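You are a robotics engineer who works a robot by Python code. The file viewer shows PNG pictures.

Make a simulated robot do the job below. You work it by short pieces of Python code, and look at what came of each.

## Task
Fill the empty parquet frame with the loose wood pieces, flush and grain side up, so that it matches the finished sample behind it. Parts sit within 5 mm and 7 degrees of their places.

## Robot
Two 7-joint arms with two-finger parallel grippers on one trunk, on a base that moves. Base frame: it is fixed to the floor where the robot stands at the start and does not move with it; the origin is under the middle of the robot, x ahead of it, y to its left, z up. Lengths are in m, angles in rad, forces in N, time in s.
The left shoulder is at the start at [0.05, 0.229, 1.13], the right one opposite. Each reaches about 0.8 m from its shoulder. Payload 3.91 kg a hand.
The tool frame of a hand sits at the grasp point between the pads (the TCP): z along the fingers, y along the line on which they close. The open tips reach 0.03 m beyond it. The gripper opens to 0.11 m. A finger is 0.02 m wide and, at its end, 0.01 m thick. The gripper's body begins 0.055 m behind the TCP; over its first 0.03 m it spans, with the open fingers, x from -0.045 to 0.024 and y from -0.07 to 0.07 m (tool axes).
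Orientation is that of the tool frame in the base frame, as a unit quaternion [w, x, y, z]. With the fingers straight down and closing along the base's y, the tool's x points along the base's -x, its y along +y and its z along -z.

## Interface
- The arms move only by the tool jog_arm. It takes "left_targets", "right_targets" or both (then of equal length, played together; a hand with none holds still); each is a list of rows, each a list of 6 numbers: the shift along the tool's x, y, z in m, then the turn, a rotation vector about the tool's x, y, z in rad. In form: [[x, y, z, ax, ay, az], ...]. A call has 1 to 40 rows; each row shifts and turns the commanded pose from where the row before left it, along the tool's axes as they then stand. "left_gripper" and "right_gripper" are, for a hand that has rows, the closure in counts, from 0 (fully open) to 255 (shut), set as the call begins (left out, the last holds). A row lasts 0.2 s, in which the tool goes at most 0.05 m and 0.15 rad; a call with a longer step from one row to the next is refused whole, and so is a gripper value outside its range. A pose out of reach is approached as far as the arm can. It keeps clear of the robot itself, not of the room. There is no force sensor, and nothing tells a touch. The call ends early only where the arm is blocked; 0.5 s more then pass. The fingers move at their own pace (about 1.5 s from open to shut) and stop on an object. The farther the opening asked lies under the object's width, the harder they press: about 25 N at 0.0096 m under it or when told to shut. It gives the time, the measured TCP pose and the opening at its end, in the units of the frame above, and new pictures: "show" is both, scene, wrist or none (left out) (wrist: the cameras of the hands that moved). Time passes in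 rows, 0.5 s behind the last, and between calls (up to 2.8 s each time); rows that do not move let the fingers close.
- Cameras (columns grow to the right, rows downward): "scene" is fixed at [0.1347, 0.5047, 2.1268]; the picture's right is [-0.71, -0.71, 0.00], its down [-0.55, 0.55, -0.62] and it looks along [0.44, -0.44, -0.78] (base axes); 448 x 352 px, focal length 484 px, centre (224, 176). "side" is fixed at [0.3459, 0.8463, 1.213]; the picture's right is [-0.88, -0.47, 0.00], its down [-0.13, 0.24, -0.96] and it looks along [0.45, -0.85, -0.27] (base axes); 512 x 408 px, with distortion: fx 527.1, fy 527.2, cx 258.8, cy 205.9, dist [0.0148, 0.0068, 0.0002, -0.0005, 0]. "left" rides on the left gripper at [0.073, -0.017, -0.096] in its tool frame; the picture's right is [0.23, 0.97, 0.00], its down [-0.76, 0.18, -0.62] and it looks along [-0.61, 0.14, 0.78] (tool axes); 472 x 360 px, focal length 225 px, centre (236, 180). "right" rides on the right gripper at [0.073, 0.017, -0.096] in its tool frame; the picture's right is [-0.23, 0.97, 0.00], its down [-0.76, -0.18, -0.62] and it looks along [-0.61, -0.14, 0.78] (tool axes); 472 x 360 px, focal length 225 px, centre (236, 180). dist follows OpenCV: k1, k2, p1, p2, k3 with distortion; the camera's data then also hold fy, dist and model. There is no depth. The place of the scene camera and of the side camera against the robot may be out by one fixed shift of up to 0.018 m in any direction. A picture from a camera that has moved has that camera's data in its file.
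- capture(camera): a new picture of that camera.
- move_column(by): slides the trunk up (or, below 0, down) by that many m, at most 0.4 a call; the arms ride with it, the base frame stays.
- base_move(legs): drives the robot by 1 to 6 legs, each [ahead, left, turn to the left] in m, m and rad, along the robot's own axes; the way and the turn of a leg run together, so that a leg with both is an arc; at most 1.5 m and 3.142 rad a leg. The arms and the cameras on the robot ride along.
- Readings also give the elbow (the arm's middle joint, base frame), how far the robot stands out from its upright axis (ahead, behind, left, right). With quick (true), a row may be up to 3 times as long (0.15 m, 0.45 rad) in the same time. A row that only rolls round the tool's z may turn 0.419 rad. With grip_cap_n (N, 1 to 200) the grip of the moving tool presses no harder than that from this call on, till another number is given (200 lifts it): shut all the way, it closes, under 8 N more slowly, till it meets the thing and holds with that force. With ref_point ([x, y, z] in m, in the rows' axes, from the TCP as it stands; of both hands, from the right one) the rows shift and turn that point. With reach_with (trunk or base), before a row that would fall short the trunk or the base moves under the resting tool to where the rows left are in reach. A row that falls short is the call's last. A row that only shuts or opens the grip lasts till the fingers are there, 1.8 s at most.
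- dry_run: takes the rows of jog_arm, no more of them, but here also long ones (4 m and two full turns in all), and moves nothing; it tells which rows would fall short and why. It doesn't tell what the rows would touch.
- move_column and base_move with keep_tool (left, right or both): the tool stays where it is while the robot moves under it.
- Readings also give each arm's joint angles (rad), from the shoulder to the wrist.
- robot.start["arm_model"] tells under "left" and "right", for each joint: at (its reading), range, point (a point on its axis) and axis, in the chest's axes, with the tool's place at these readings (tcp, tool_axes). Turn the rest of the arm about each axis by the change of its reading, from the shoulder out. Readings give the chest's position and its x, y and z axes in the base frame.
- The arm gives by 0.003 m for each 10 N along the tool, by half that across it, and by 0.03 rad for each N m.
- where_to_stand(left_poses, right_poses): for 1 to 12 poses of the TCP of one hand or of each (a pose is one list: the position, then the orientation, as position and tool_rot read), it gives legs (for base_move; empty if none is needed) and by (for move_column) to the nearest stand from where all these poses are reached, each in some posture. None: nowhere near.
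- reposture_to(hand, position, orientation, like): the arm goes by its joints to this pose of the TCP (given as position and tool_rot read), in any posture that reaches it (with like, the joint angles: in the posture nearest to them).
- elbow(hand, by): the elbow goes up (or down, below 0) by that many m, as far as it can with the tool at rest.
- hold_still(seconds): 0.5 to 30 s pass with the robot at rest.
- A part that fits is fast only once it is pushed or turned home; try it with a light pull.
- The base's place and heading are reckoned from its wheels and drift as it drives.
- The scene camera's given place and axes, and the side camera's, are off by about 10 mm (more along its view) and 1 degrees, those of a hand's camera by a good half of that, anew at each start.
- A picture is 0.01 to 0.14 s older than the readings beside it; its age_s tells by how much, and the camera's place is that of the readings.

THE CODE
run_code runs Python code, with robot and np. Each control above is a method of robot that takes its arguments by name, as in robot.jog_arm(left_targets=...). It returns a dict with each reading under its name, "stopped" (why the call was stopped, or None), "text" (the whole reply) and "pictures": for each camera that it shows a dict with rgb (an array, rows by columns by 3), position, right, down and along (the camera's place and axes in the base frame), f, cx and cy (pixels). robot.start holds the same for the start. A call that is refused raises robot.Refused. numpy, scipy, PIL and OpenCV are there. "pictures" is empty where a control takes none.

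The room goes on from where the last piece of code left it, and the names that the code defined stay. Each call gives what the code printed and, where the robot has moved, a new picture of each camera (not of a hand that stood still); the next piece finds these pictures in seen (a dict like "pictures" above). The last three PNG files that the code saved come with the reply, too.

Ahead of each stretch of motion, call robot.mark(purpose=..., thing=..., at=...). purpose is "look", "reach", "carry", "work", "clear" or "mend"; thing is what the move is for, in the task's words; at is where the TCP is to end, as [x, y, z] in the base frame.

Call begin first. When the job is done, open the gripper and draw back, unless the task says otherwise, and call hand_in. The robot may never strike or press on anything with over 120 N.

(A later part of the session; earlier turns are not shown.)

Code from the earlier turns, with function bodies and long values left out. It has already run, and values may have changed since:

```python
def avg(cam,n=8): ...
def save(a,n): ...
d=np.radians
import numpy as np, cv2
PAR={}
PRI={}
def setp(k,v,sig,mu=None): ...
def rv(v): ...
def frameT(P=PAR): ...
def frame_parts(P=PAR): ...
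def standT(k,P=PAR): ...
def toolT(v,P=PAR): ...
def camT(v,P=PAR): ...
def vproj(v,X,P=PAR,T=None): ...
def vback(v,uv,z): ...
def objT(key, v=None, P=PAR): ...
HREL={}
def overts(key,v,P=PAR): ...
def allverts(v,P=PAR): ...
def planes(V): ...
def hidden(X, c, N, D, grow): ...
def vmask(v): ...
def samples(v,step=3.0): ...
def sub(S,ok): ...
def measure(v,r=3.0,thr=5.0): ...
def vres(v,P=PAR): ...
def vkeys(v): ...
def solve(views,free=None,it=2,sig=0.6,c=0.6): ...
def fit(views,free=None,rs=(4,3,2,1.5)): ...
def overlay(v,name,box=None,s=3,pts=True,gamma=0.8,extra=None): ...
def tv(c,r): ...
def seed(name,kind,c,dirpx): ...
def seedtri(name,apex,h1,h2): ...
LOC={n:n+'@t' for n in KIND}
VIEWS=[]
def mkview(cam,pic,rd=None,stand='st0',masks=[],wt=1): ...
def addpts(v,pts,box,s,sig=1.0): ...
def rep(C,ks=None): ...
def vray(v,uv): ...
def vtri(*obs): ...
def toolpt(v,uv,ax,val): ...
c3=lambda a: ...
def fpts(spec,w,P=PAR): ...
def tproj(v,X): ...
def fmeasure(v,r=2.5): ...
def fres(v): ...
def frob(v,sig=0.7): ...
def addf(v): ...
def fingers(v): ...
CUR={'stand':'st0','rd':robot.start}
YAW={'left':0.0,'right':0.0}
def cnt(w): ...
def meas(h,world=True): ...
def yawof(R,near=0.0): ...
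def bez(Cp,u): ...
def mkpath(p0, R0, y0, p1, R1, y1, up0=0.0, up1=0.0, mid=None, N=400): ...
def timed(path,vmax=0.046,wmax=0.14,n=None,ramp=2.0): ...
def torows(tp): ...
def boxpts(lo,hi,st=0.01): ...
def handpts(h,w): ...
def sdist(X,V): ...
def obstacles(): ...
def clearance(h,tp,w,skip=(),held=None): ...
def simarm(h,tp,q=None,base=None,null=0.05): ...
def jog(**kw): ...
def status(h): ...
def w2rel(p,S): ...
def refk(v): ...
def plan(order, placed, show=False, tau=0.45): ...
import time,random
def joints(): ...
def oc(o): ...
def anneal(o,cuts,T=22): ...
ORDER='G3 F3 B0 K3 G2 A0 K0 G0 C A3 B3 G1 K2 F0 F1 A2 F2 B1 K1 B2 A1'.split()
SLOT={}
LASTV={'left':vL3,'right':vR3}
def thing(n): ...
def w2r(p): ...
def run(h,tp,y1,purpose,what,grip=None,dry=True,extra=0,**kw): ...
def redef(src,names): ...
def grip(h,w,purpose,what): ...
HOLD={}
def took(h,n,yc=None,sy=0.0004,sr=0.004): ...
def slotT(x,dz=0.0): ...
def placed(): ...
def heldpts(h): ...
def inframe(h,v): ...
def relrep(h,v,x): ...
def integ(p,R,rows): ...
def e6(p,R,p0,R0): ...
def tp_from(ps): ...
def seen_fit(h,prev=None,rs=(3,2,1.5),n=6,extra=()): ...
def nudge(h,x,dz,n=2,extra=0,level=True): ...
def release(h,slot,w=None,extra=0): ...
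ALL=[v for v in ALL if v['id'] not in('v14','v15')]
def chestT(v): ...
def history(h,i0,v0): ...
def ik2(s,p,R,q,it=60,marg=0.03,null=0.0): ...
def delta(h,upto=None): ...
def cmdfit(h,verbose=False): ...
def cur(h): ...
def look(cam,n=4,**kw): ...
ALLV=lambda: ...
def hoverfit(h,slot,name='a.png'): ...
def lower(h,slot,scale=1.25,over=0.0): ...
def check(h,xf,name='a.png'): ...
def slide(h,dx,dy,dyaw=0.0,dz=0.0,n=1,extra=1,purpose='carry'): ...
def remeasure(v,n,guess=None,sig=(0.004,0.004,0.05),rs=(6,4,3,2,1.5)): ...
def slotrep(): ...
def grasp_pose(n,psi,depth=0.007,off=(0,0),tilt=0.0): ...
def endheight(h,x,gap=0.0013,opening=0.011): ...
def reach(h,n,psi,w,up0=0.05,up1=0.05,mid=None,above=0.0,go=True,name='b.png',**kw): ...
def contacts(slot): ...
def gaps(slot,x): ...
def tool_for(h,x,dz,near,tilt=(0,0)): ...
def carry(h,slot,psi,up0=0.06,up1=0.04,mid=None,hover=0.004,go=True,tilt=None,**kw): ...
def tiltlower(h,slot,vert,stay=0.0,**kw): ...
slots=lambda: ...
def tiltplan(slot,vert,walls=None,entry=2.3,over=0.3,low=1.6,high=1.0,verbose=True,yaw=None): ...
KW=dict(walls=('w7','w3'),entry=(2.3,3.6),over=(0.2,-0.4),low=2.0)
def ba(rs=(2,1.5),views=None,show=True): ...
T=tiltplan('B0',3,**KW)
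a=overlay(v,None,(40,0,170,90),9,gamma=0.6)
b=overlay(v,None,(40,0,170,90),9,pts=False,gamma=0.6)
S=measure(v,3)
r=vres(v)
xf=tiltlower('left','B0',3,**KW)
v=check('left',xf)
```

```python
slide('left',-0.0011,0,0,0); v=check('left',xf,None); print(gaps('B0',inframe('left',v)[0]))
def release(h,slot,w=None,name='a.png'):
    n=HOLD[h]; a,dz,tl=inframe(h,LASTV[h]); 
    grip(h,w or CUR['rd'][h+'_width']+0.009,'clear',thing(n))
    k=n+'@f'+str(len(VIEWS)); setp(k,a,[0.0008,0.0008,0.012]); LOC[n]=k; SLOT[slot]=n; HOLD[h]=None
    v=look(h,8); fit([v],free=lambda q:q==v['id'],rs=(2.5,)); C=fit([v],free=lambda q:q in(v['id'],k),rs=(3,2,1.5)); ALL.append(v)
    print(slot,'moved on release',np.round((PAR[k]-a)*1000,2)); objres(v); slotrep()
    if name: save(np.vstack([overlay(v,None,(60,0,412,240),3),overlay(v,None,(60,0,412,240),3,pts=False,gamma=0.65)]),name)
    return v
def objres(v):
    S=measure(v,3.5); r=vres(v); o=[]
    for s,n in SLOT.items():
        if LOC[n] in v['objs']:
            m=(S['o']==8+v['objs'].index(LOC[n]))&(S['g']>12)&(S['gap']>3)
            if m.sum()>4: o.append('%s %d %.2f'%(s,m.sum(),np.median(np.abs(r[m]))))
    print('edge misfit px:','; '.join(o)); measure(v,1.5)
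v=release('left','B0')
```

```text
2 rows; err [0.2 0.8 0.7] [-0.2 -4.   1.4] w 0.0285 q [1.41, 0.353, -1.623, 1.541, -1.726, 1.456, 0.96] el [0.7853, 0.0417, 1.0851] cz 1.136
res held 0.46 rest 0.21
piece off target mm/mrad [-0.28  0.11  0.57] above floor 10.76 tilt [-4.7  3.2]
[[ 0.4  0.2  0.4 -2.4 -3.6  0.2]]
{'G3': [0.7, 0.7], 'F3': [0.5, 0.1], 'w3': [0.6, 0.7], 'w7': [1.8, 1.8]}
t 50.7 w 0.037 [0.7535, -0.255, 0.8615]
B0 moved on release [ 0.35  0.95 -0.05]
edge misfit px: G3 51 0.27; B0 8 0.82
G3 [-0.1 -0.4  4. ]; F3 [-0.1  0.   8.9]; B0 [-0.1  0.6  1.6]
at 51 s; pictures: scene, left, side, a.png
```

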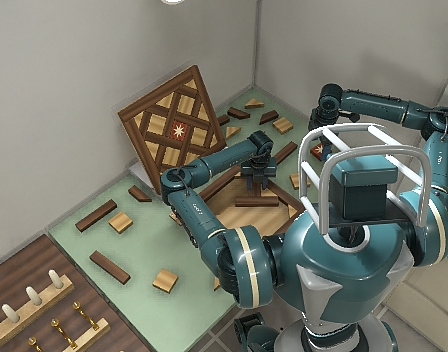

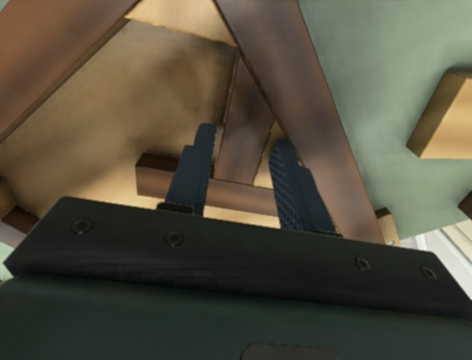

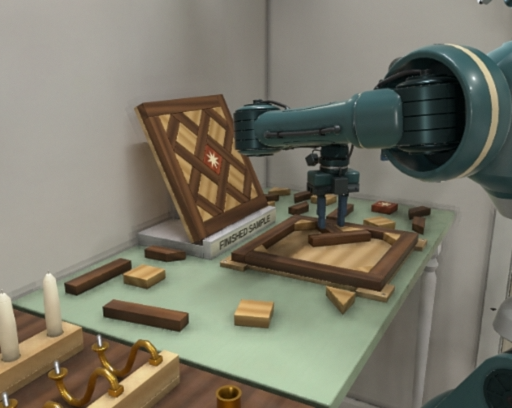

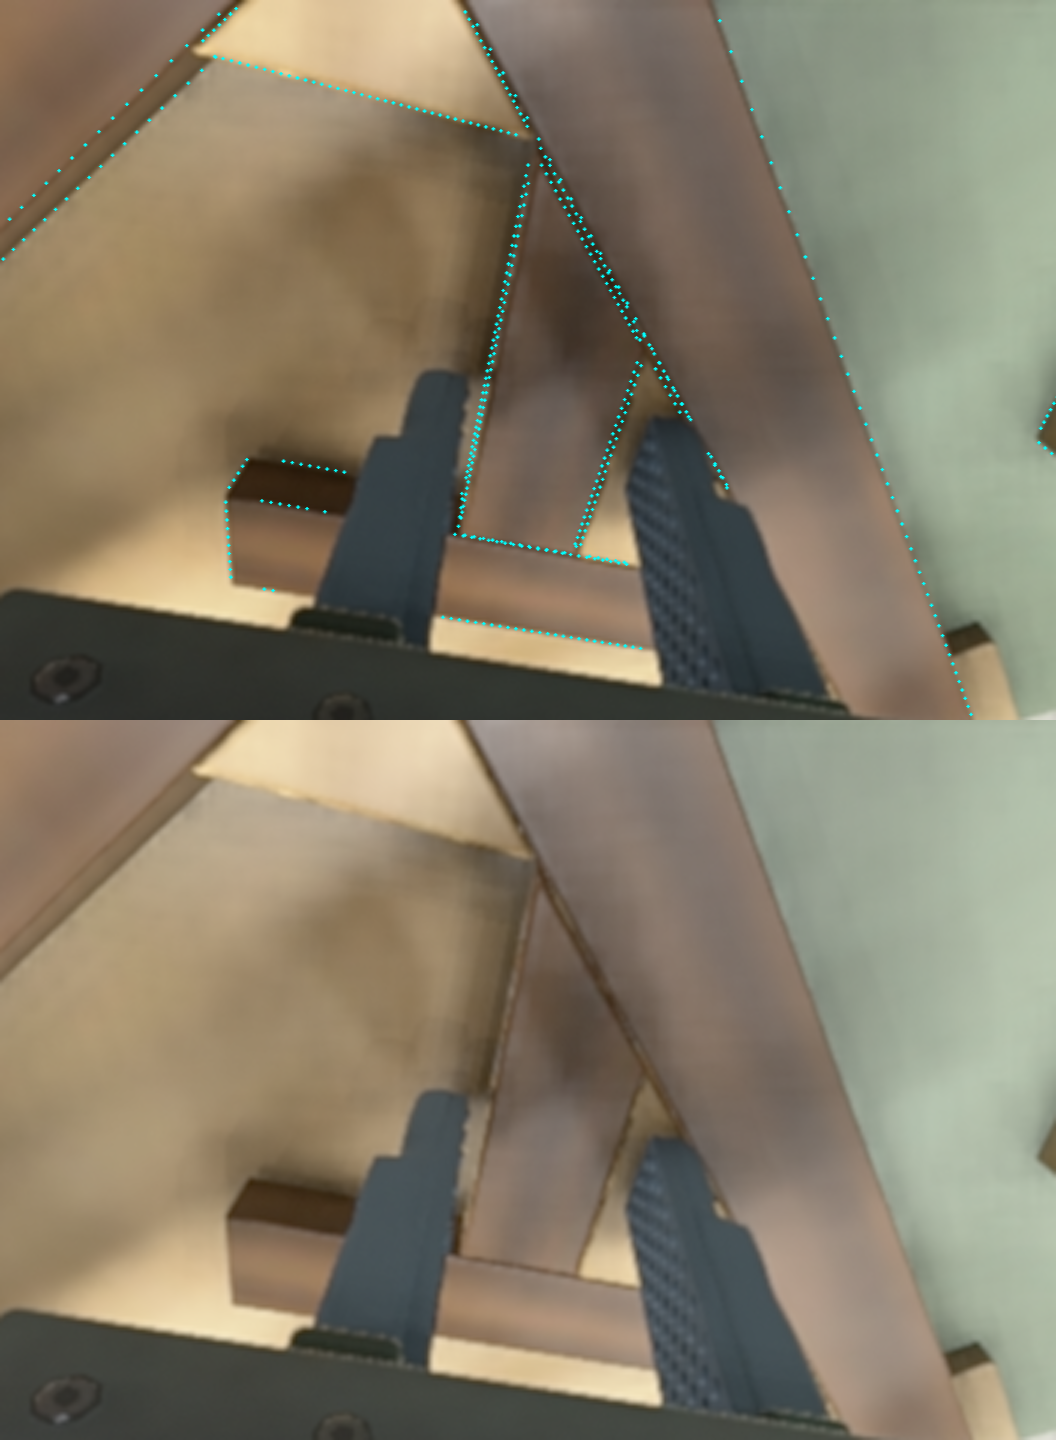

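```python
BIASD={'left':[np.array([0.9,0.3,0.2,-0.3,-5.0,0.7])/1000,np.array([0.9,0,0.2,-2.1,-3.8,-1])/1000],'right':[]}
def bias(h):
    if not BIASD[h]: return np.zeros(6)
    b=np.sum(BIASD[h][-6:],0)/(len(BIASD[h][-6:])+0.3); b[2]=0; return b
def unb(h,pr,f=1.0):
    b=bias(h)*f; return pr[0]-b[:3],rv(-b[3:])@pr[1]
def lower(h,slot,scale=1.25,ov=0.0002):
    out,_=plan(ORDER,placed(),slot); xi,xf,cl=out[slot]; th=PAR['z'][1]; xi=xf+(xi-xf)*scale; he=endheight(h,xf)
    u=(xf-xi)*[1,1,0]; xe=xf+u/max(np.linalg.norm(u),1e-3)*ov
    print('end height %.4f'%he,'gaps entry',gaps(slot,xi),'end',gaps(slot,xf))
    m=min(he+0.003,th-0.003) if he>0.004 else 0.008
    W=[cur(h)]+[unb(h,tool_for(h,x,dz,YAW[h])[:2]) for x,dz in((xi,th+0.001),(xi,max(m,th-0.005)),(xi*0.7+xe*0.3,(m+he)/2),(xi*0.25+xe*0.75,he+0.0003),(xe,he))]
    run(h,tp_from(W),YAW[h],'carry',thing(HOLD[h]),dry=False,extra=1)
    return xf
def tiltlower(h,slot,vert,stay=0.0,**kw):
    T=tiltplan(slot,vert,**kw); th=PAR['z'][1]; x1,x2,xf,t,hc=[T[k] for k in('x1','x2','xf','t','hc')]; xe=xf+(x2-xf)*stay
    he=endheight(h,xe); print('end height %.4f'%he)
    W=[cur(h)]+[unb(h,tool_for(h,x,dz,YAW[h],tt)[:2],f) for x,dz,tt,f in(
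        (x1,th+hc+0.0012,t,0.5),(x1,th+hc,t,0.6),((x1+x2)/2,th+hc,t,0.6),(x2,th+hc,t,0.6),(x2,th+hc-0.0008,t*0.9,0.6),
        (x2,th-0.0032,t*0.55,0.7),((x2*2+xe)/3,(th-0.0032+he)/2,t*0.2,0.9),(xe,he+0.0006,t*0.03,1),(xe,he,t*0,1))]
    run(h,tp_from(W),YAW[h],'carry',thing(HOLD[h]),dry=False,extra=1)
    return xf
def check(h,slot,xf,name='a.png',learn=True):
    v=look(h,6); fit([v],free=lambda q:q==v['id'],rs=(3,2,1.5)); ALL.append(v); k=LOC[HOLD[h]]
    r=vres(v); o=v['S']['o']; m=(o==8+v['objs'].index(k)); print('res held %.2f rest %.2f'%(np.median(np.abs(r[m&(v['S']['gap']>3)])),np.median(np.abs(r[~m]))))
    e=relrep(h,v,xf); b=cmdfit(h,1)[2]; print(gaps(slot,inframe(h,v)[0]))
    if learn: BIASD[h].append(b)
    if name: overlay(v,name,(0,0,472,260),3)
    return e
v=reach('left','Q2',d(108),0.070)
if v is not None:
    grip('left',0.046,'reach','square'); v=took('left','Q2'); overlay(v,'a.png',(0,0,472,260),3)
```

```text
yaw [134.9361 108.3605] {'Q2': (0.0073, 9)}
13 rows; err [ 1.6  0.5 -2.9] [ 0.7  4.4 -3.3] w 0.0704 q [1.323, 1.855, -1.799, 2.384, -1.873, 1.208, -0.133] el [0.5872, 0.4142, 1.1448] cz 1.1305
off grasp (tool axes) [ 0.6 -1.7  1.7] [-2.6 -2.1  3.4] res 0.18
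t 54.5 w 0.0543 [0.7251, 0.172, 0.8402]
in hand [-0.0011 -0.0002  0.0228  0.0004 -0.001  -0.0023] +- [0.0001 0.0001 0.0003 0.0037 0.0038 0.0027]
at 55 s; pictures: scene, left, side, b.png, a.png
```

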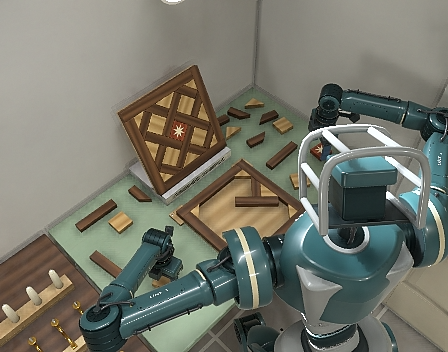

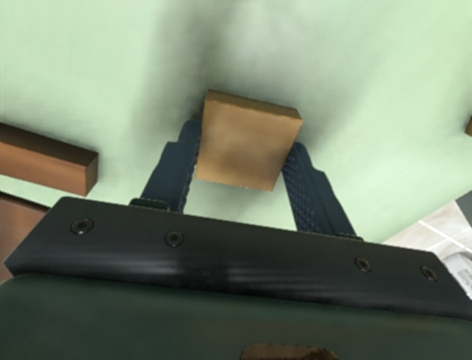

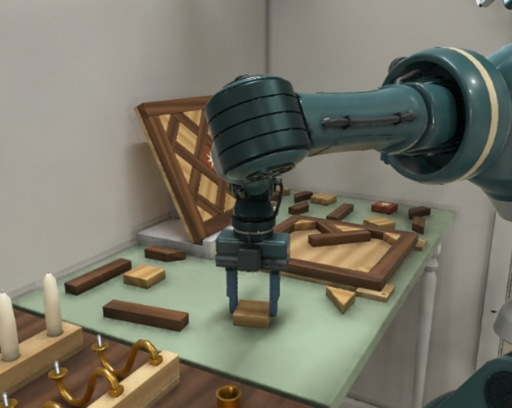

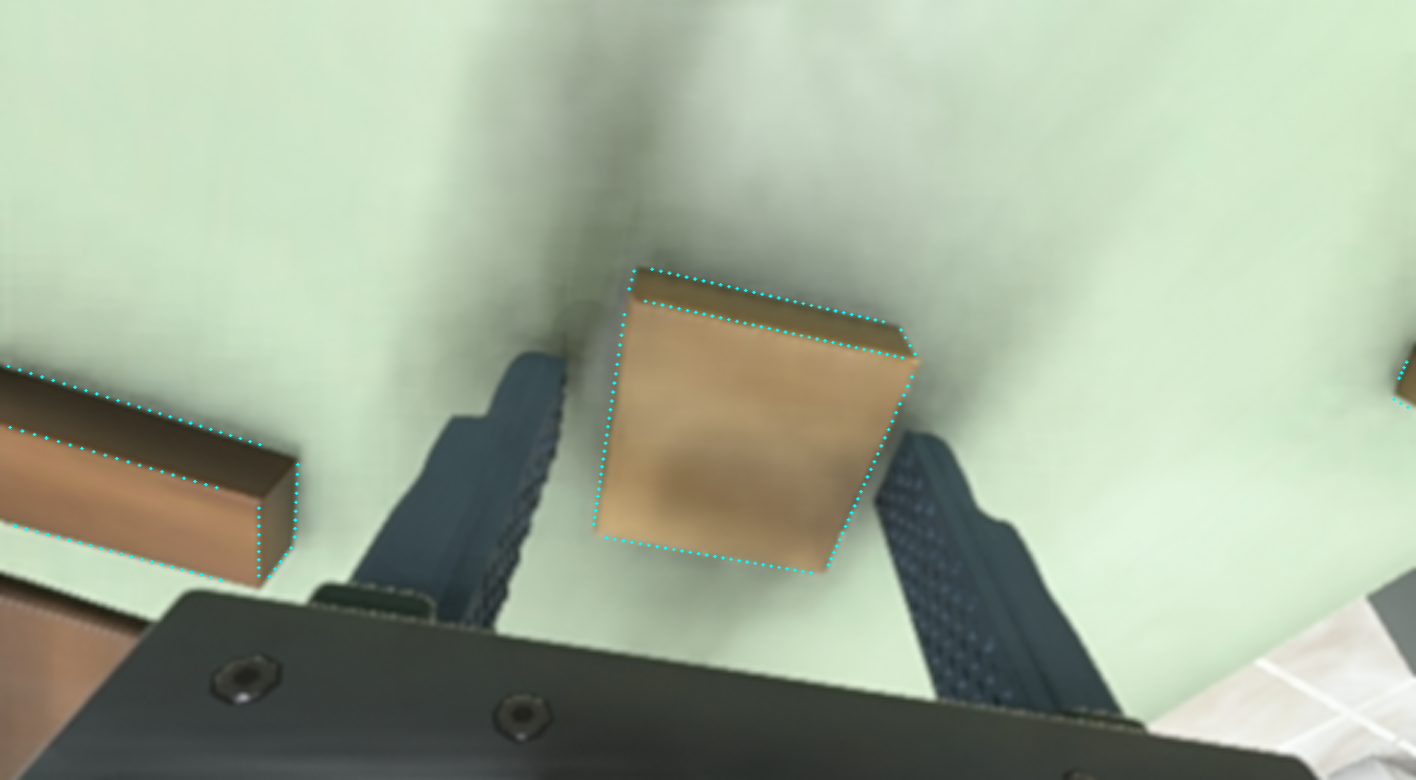

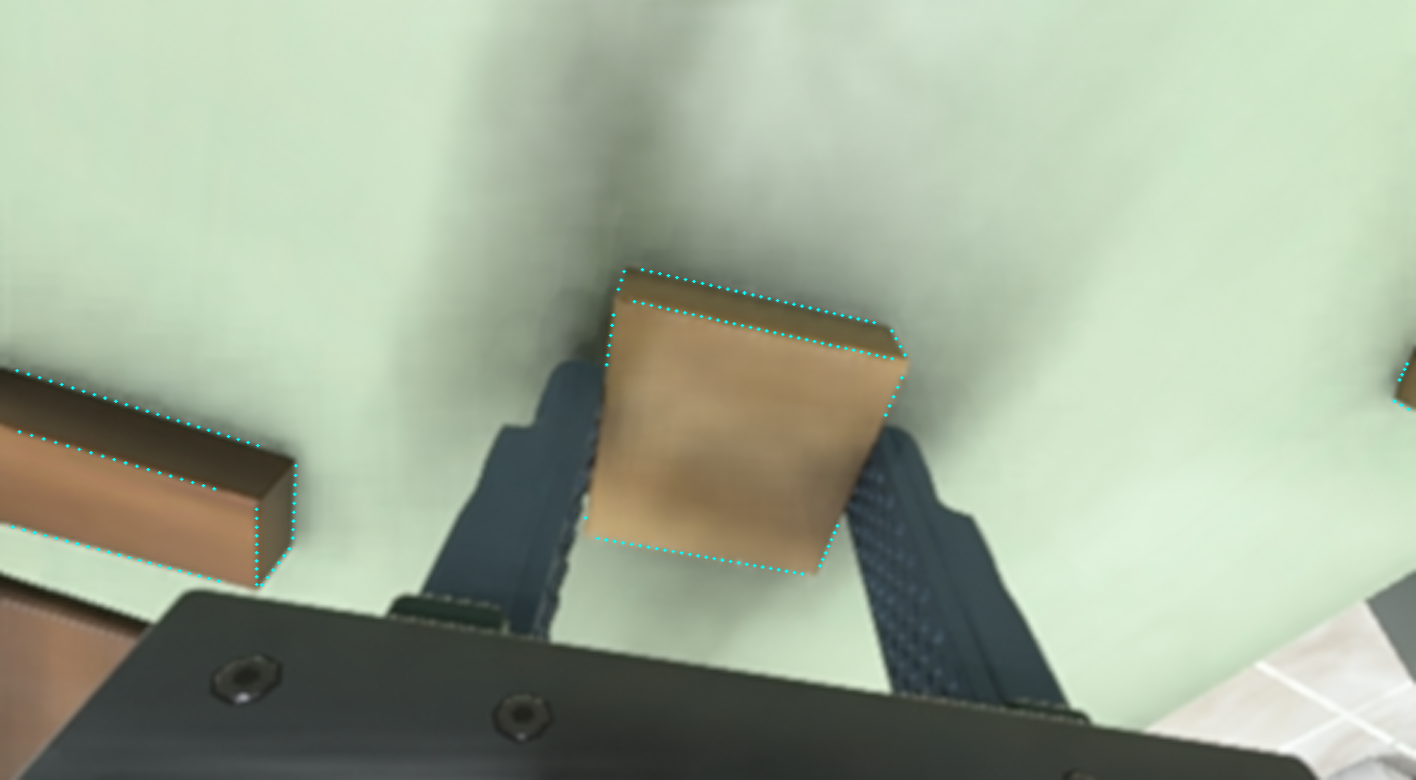

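```python
r=carry('left','K3',d(135),mid=[np.array([0.80,0.0,0.90])]*2)
if r:
    v=hoverfit('left','K3','b.png')
    C=fit([u for u in ALL[-12:] if u['cam']=='left'],free=lambda q:q[0]=='v' or '@f' in q,rs=(2,1.5)); slotrep()
    xf=lower('left','K3'); e=check('left','K3',xf)
```

```text
K3 end [ 1.1  -0.31 -0.08] slide [ 1.32 -1.32 -0.06] clear 2.14
yaw [108.3605 134.7465] {}
13 rows; err [-2.3  1.7  0.1] [-2.4 -0.4  1.2] w 0.0543 q [1.435, 0.38, -1.648, 1.911, -1.733, 1.494, 1.297] el [0.7894, 0.0499, 1.0888] cz 1.1304
in hand [-0.001  -0.0002  0.0227 -0.0007 -0.0035 -0.0022] res held 0.37 rest 0.26
[[-1.7  0.1 -0.4 -0.7 -1.   2.4]]
G3 [-0.3 -0.4  5.5]; F3 [-0.   0.2  5.5]; B0 [-0.1  0.6  2.6]
K3 end [ 1.02 -0.21 -0.07] slide [ 1.3  -1.3  -0.07] clear 2.13
end height 0.0005 gaps entry {'G3': [2.6, 2.9]} end {'G3': [0.2, 0.6]}
6 rows; err [-0.1  0.6 -0.6] [ 0.2 -0.5 -2. ] w 0.0543 q [1.398, 0.374, -1.676, 1.88, -1.775, 1.463, 1.279] el [0.7858, 0.0504, 1.0758] cz 1.1304
res held 0.28 rest 0.24
piece off target mm/mrad [-0.82  0.57  1.13] above floor 0.00 tilt [ 2.  -1.3]
[[-0.1  0.7 -0.8  0.1 -1.4  1.1]]
{'G3': [1.3, 1.6]}
at 59 s; pictures: scene, left, side, b.png, a.png
```

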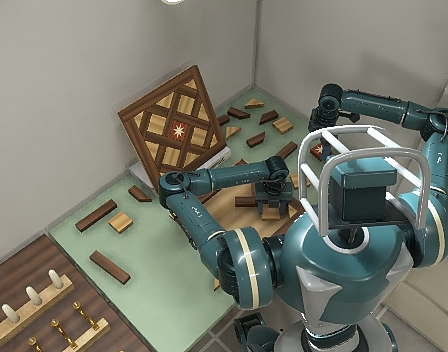

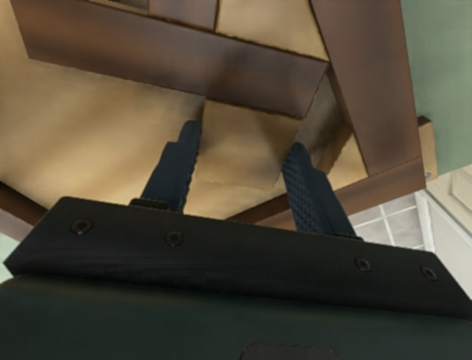

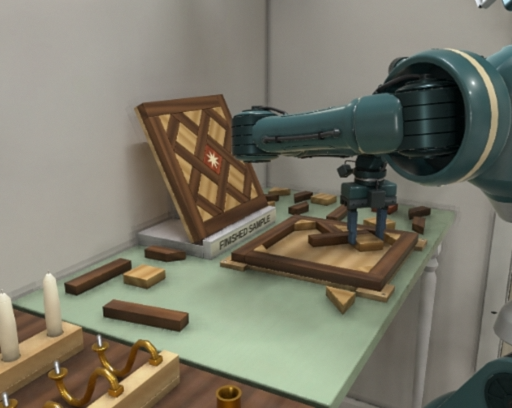

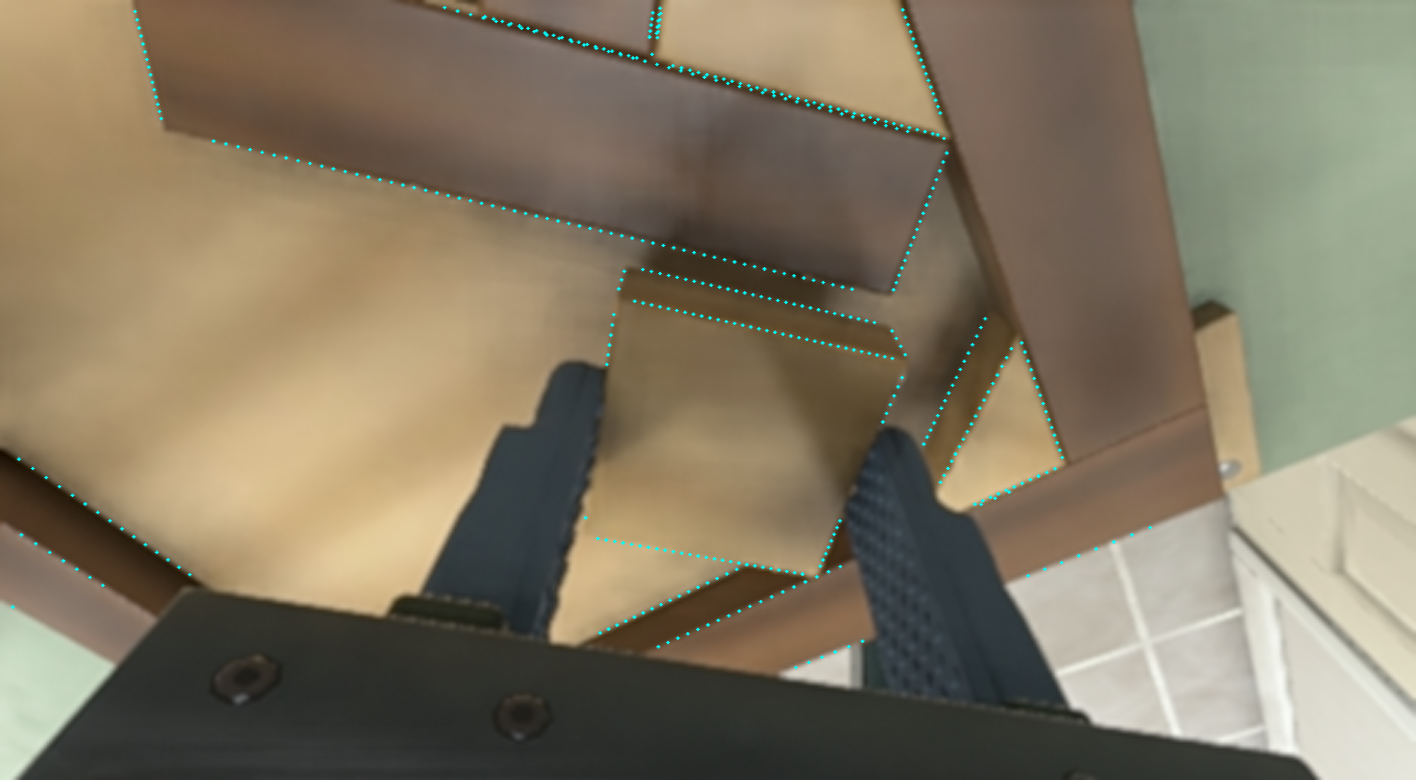

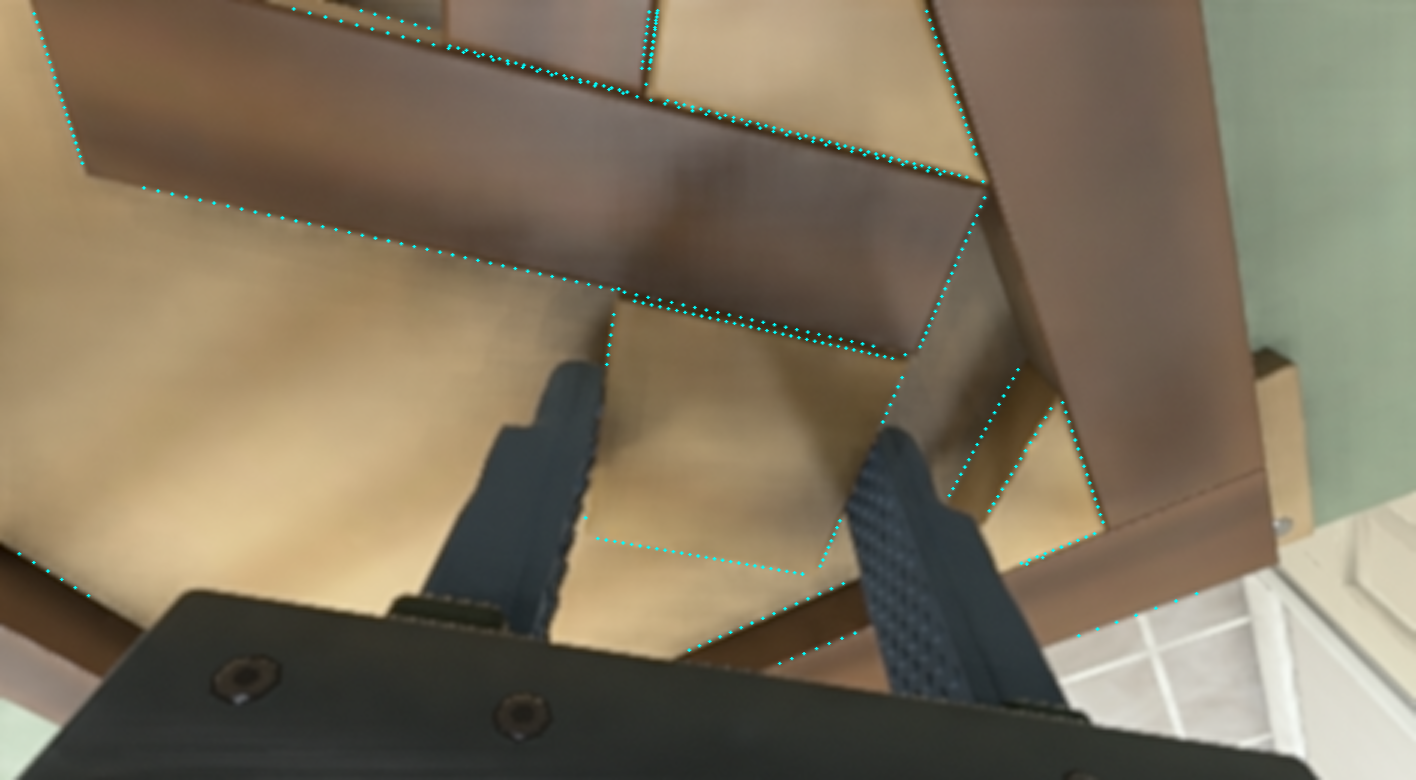

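```python
BIAS={'left':np.array([0.25,0.1,0,-0.7,-2.5,0])/1000,'right':np.zeros(6)}
def bias(h): return BIAS[h]
slide('left',0.0009,-0.0006,0,0); e=check('left','K3',xf,None,False)
v=release('left','K3')
v=reach('left','L2',d(188),0.045,depth=0.006)
if v is not None:
    grip('left',0.020,'reach','long bar'); v=took('left','L2')
```

```text
2 rows; err [-1.   0.   0.3] [ 0.1 -0.2  0.7] w 0.0543 q [1.398, 0.372, -1.674, 1.873, -1.773, 1.463, 1.276] el [0.7858, 0.0504, 1.0758] cz 1.1303
res held 0.25 rest 0.27
piece off target mm/mrad [-0.48 -0.27  4.63] above floor -0.03 tilt [ 1.7 -1.5]
[[-0.6  0.4 -0.7  0.3 -1.5  4.5]]
{'G3': [0.5, 0.7]}
t 60.1 w 0.0632 [0.6617, -0.2228, 0.8494]
K3 moved on release [-0.14 -0.15 -4.51]
edge misfit px: G3 97 0.30; F3 23 0.34; K3 43 0.23
G3 [-0.3 -0.4  5.5]; F3 [-0.   0.2  5.5]; B0 [-0.1  0.6  2.6]; K3 [ 0.4 -0.6 -1.6]
yaw [134.7465 188.153 ] {'L2': (0.0077, 12)}
16 rows; err [ 1.8 -3.3  8.2] [-3.4 -8.3 -2.5] w 0.0543 q [1.365, 1.717, -1.684, 1.749, -1.597, 1.244, 0.717] el [0.6258, 0.3976, 1.1348] cz 1.1321
off grasp (tool axes) [ 1.1  3.  -8.1] [-4.7  7.3  1.7] res 0.22
t 64.0 w 0.0541 [0.8772, 0.2556, 0.8519]
in hand [-0.0013 -0.0002  0.0337  0.0001 -0.0002  0.0002] +- [0.0006 0.0003 0.0006 0.004  0.006  0.0039]
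at 64 s; pictures: scene, left, side, a.png, b.png
```

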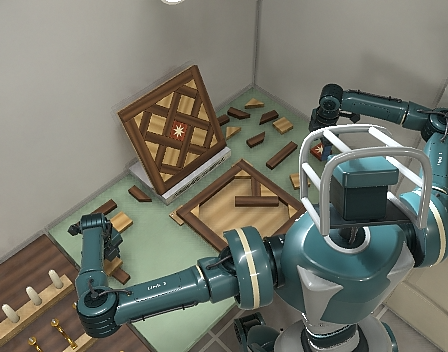

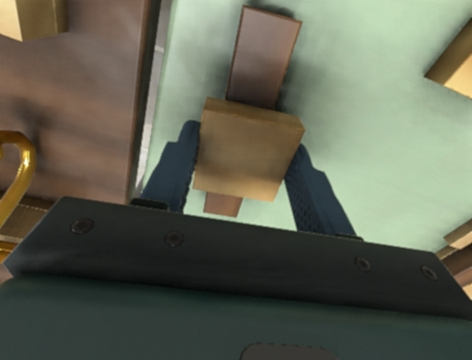

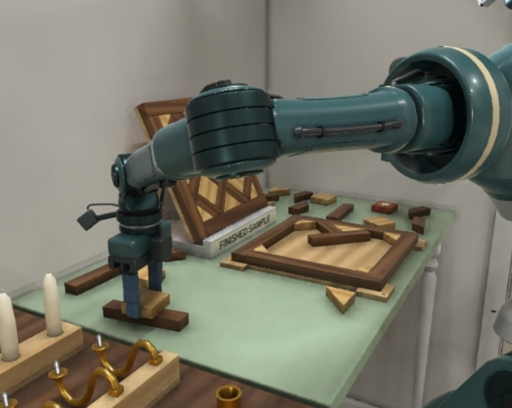

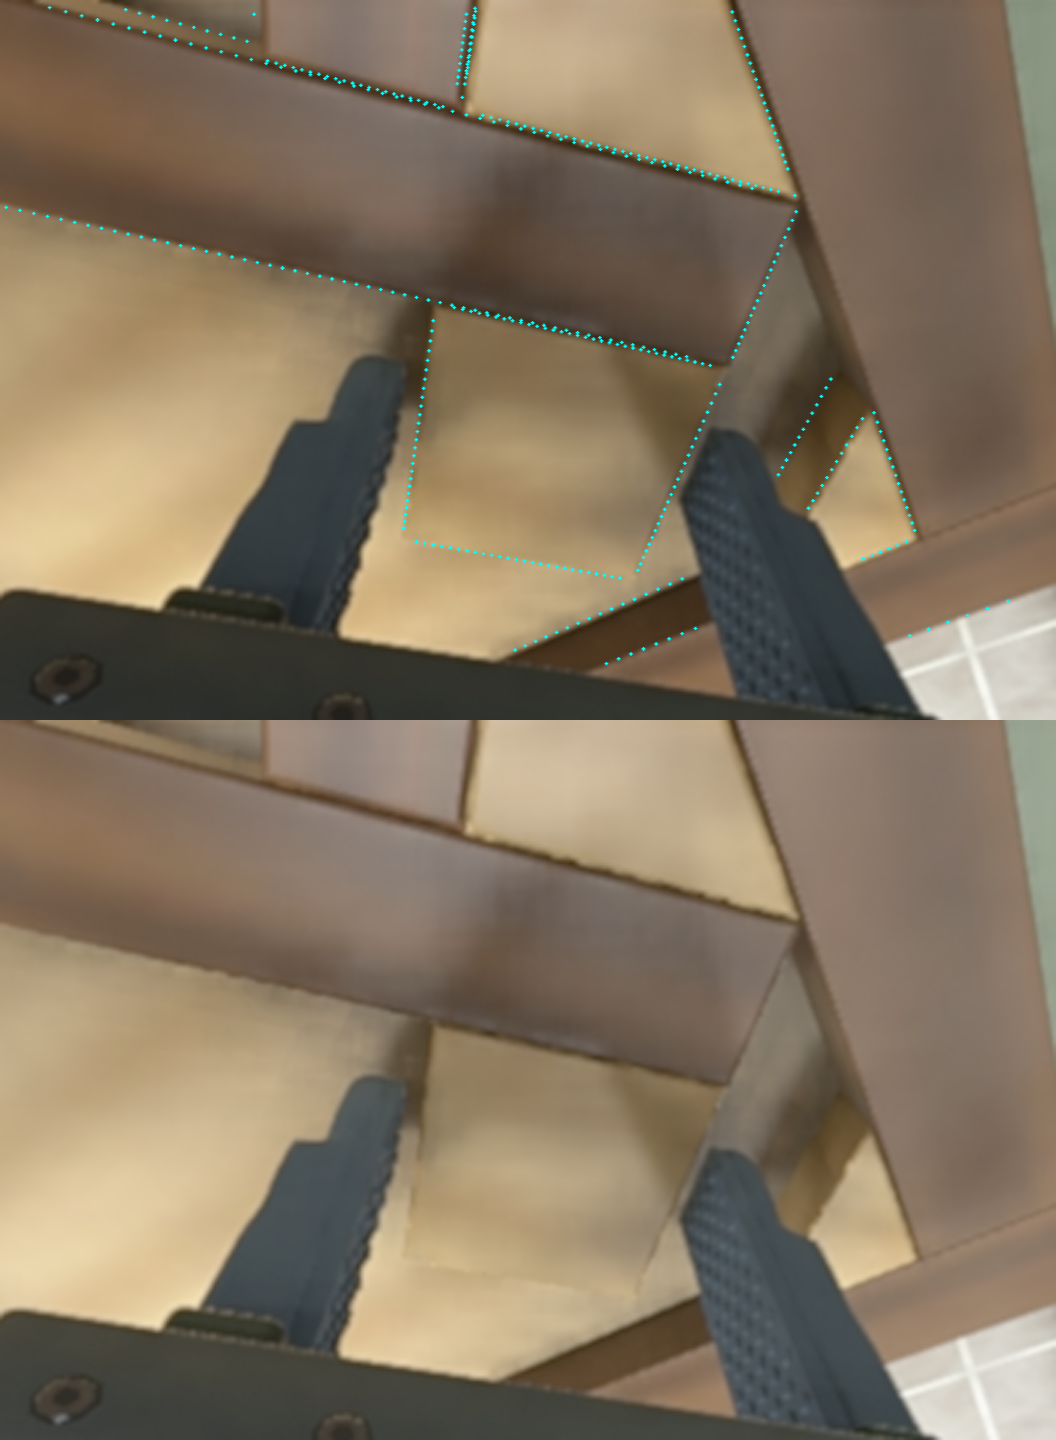

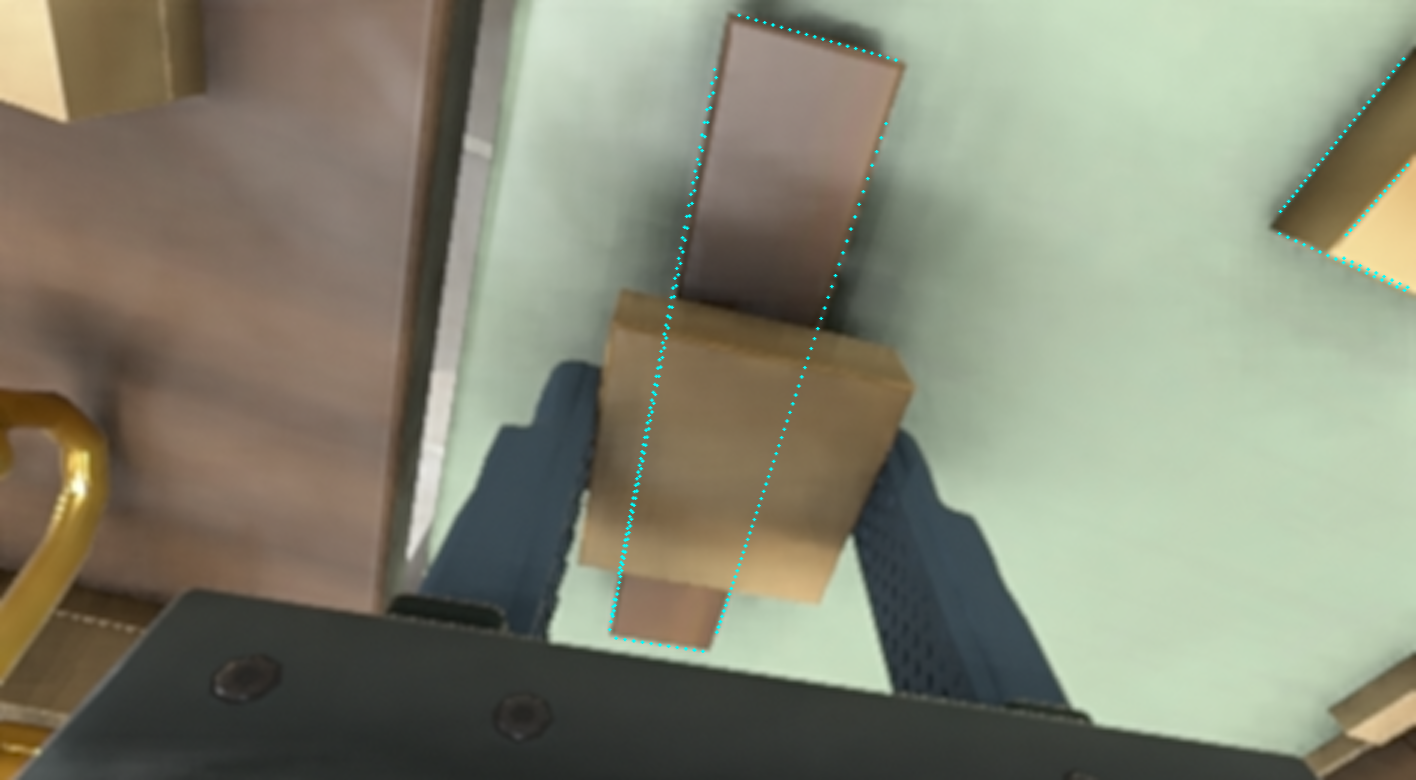

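```python
bad=ALL[-2:]; 
for u in bad: u['touch']=True
ALL=ALL[:-2]; vb=bad[-1]
LOC['L2']='L2@t'; del SLOT['K3']
kold=[k for k in PAR if k.startswith('Q2@h')][0]; k='Q2@hl%d'%len(VIEWS); HREL[k]=HREL[kold]; a=PAR[kold].copy(); a[2]=0.0155
setp(k,a,[0.002,0.0004,0.003,0.004,0.03,0.004]); LOC['Q2']=k; HOLD['left']='Q2'
setp(vb['id'],np.zeros(6),[0.0004]*3+[0.001]*3); vb['objs']=[q for q in vb['objs'] if not q.startswith(('L2','Q2'))]+[k,'L2@t']
C=fit([vb],free=lambda q:q in(k,vb['id']),rs=(6,4,2.5,1.5)); print(PAR[k],C[k]); overlay(vb,'b.png',(0,0,472,260),3)
ALL.append(vb); print(CUR['rd']['text']); print(cur('left')[0],toolT(vb)[1])
```

```text
[-0.0024 -0.0003  0.0137  0.0001 -0.0062 -0.0039] [0.0002 0.0001 0.0003 0.0036 0.0082 0.0029]
time_s: 64.0
left_position: [0.8772, 0.2556, 0.8519]
left_tool_rot: [0.002, 0.998, 0.069, 0.004]
left_width: 0.0541
left_joint angles: [1.365, 1.717, -1.684, 1.749, -1.597, 1.244, 0.717]
left_elbow: [0.6258, 0.3976, 1.1348]
right_position: [0.6538, -0.4322, 0.9893]
right_tool_rot: [0.001, -0.481, 0.877, 0.001]
right_width: 0.0751
right_joint angles: [1.73, 0.653, -1.637, 1.677, 1.7, -1.587, -0.529]
right_elbow: [0.3786, -0.5527, 1.1717]
left joints allow a turn about the tool's z of: [3.665, -2.269]
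trunk travel left (down, up): [-0.353, 0.15]
robot x, y, heading: [0.324, -0.0526, -0.545]
stands out: [0.534, 0.295, 0.633, 0.466]
chest position: [0.3256, -0.0498, 1.132]
chest axes: [[0.8543, -0.5198, 0.0008], [0.5198, 0.8543, 0.0018], [-0.0016, -0.0011, 1.0]]
[0.8733 0.26   0.8443] [0.8748 0.2573 0.8518]
at 64 s; pictures: b.png
```

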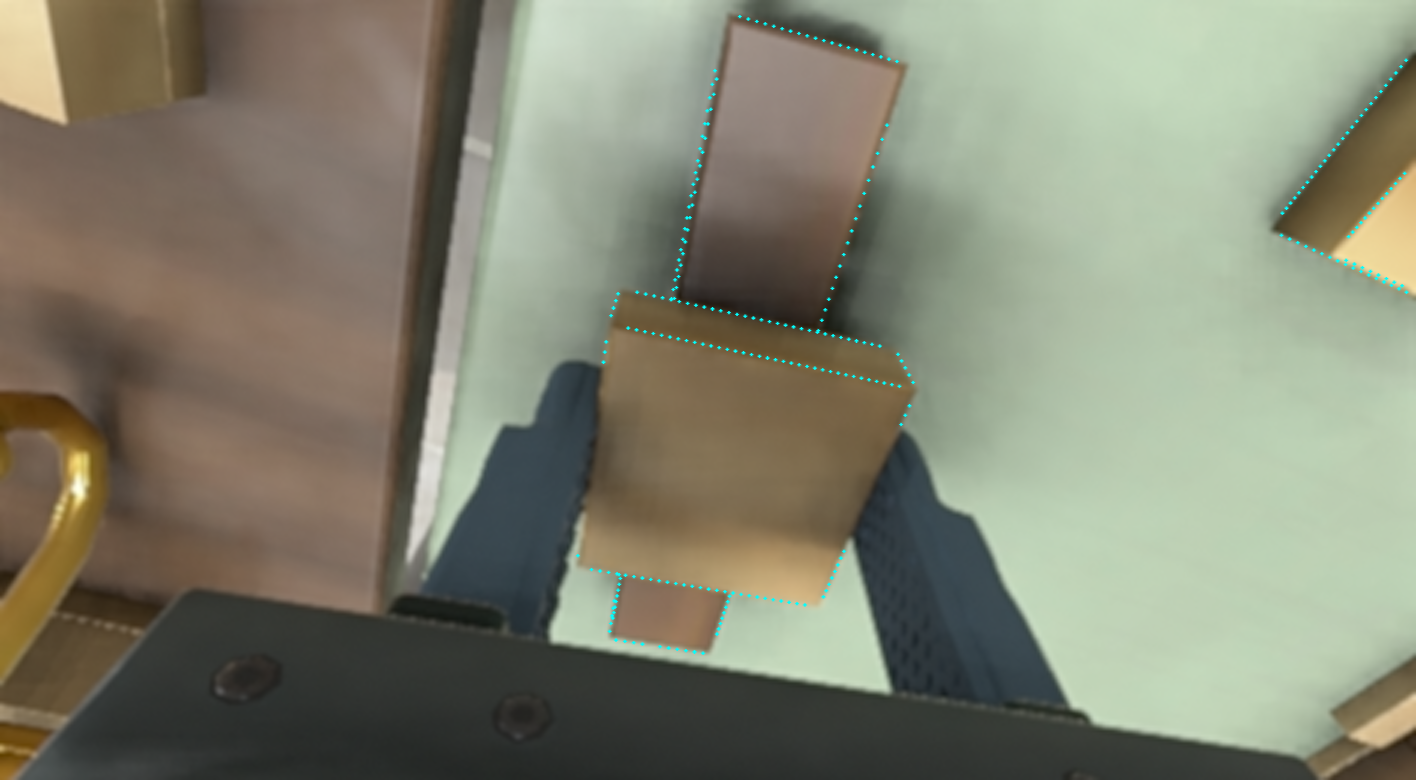

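```python
_run=run; PURP=[None]
def run(h,tp,y1,purpose,what,**kw): return _run(h,tp,y1,PURP[0] or purpose,what,**kw)
_lower=lower
def lower(h,slot,scale=1.25,ov=0.0009,floor=0.0009):
    out,_=plan(ORDER,placed(),slot); xi,xf,cl=out[slot]; th=PAR['z'][1]; xi=xf+(xi-xf)*scale; he=max(endheight(h,xf),floor)
    u=(xf-xi)*[1,1,0]; xe=xf+u/max(np.linalg.norm(u),1.5e-3)*ov
    print('end height %.4f'%he,'gaps entry',gaps(slot,xi),'end',gaps(slot,xf))
    m=min(he+0.003,th-0.003) if he>0.004 else 0.008
    W=[cur(h)]+[unb(h,tool_for(h,x,dz,YAW[h])[:2]) for x,dz in((xi,th+0.001),(xi,max(m,th-0.005)),(xi*0.7+xe*0.3,(m+he)/2),(xi*0.25+xe*0.75,he+0.0003),(xe,he))]
    run(h,tp_from(W),YAW[h],'carry',thing(HOLD[h]),dry=False,extra=1)
    return xf
PURP[0]='mend'
r=carry('left','K3',d(135),mid=[np.array([0.80,0.0,0.90])]*2)
if r:
    v=hoverfit('left','K3','b.png'); objres(v)
    xf=lower('left','K3',floor=0.0015); e=check('left','K3',xf)
PURP[0]=None
```

```text
K3 end [ 1.02 -0.21 -0.07] slide [ 1.3  -1.3  -0.07] clear 2.13
yaw [188.153  134.6902] {}
16 rows; err [-0.9 -0.   0.6] [2.2 1.  2.2] w 0.0541 q [1.414, 0.377, -1.651, 1.892, -1.756, 1.487, 1.285] el [0.789, 0.0516, 1.0834] cz 1.131
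in hand [-0.0024 -0.0001  0.0141 -0.0013 -0.0251 -0.0015] res held 0.14 rest 0.38
[[-0.1 -0.3 -0.4  2.2 -0.9  5.9]]
edge misfit px: G3 97 0.27; F3 21 0.29
K3 end [ 1.02 -0.21 -0.07] slide [ 1.3  -1.3  -0.07] clear 2.13
end height 0.0015 gaps entry {'G3': [2.6, 2.9]} end {'G3': [0.2, 0.6]}
6 rows; err [-0.3  0.  -0.3] [ 2.2  0.2 -2.5] w 0.0541 q [1.377, 0.372, -1.682, 1.873, -1.815, 1.449, 1.281] el [0.7818, 0.0502, 1.0715] cz 1.131
res held 0.28 rest 0.53
piece off target mm/mrad [-0.21 -0.58  1.89] above floor 0.10 tilt [ 3.4 -3.1]
[[-0.5  0.1 -1.5  2.1  1.   1.9]]
{'G3': [0.0, 0.3]}
at 69 s; pictures: scene, left, side, b.png, a.png
```

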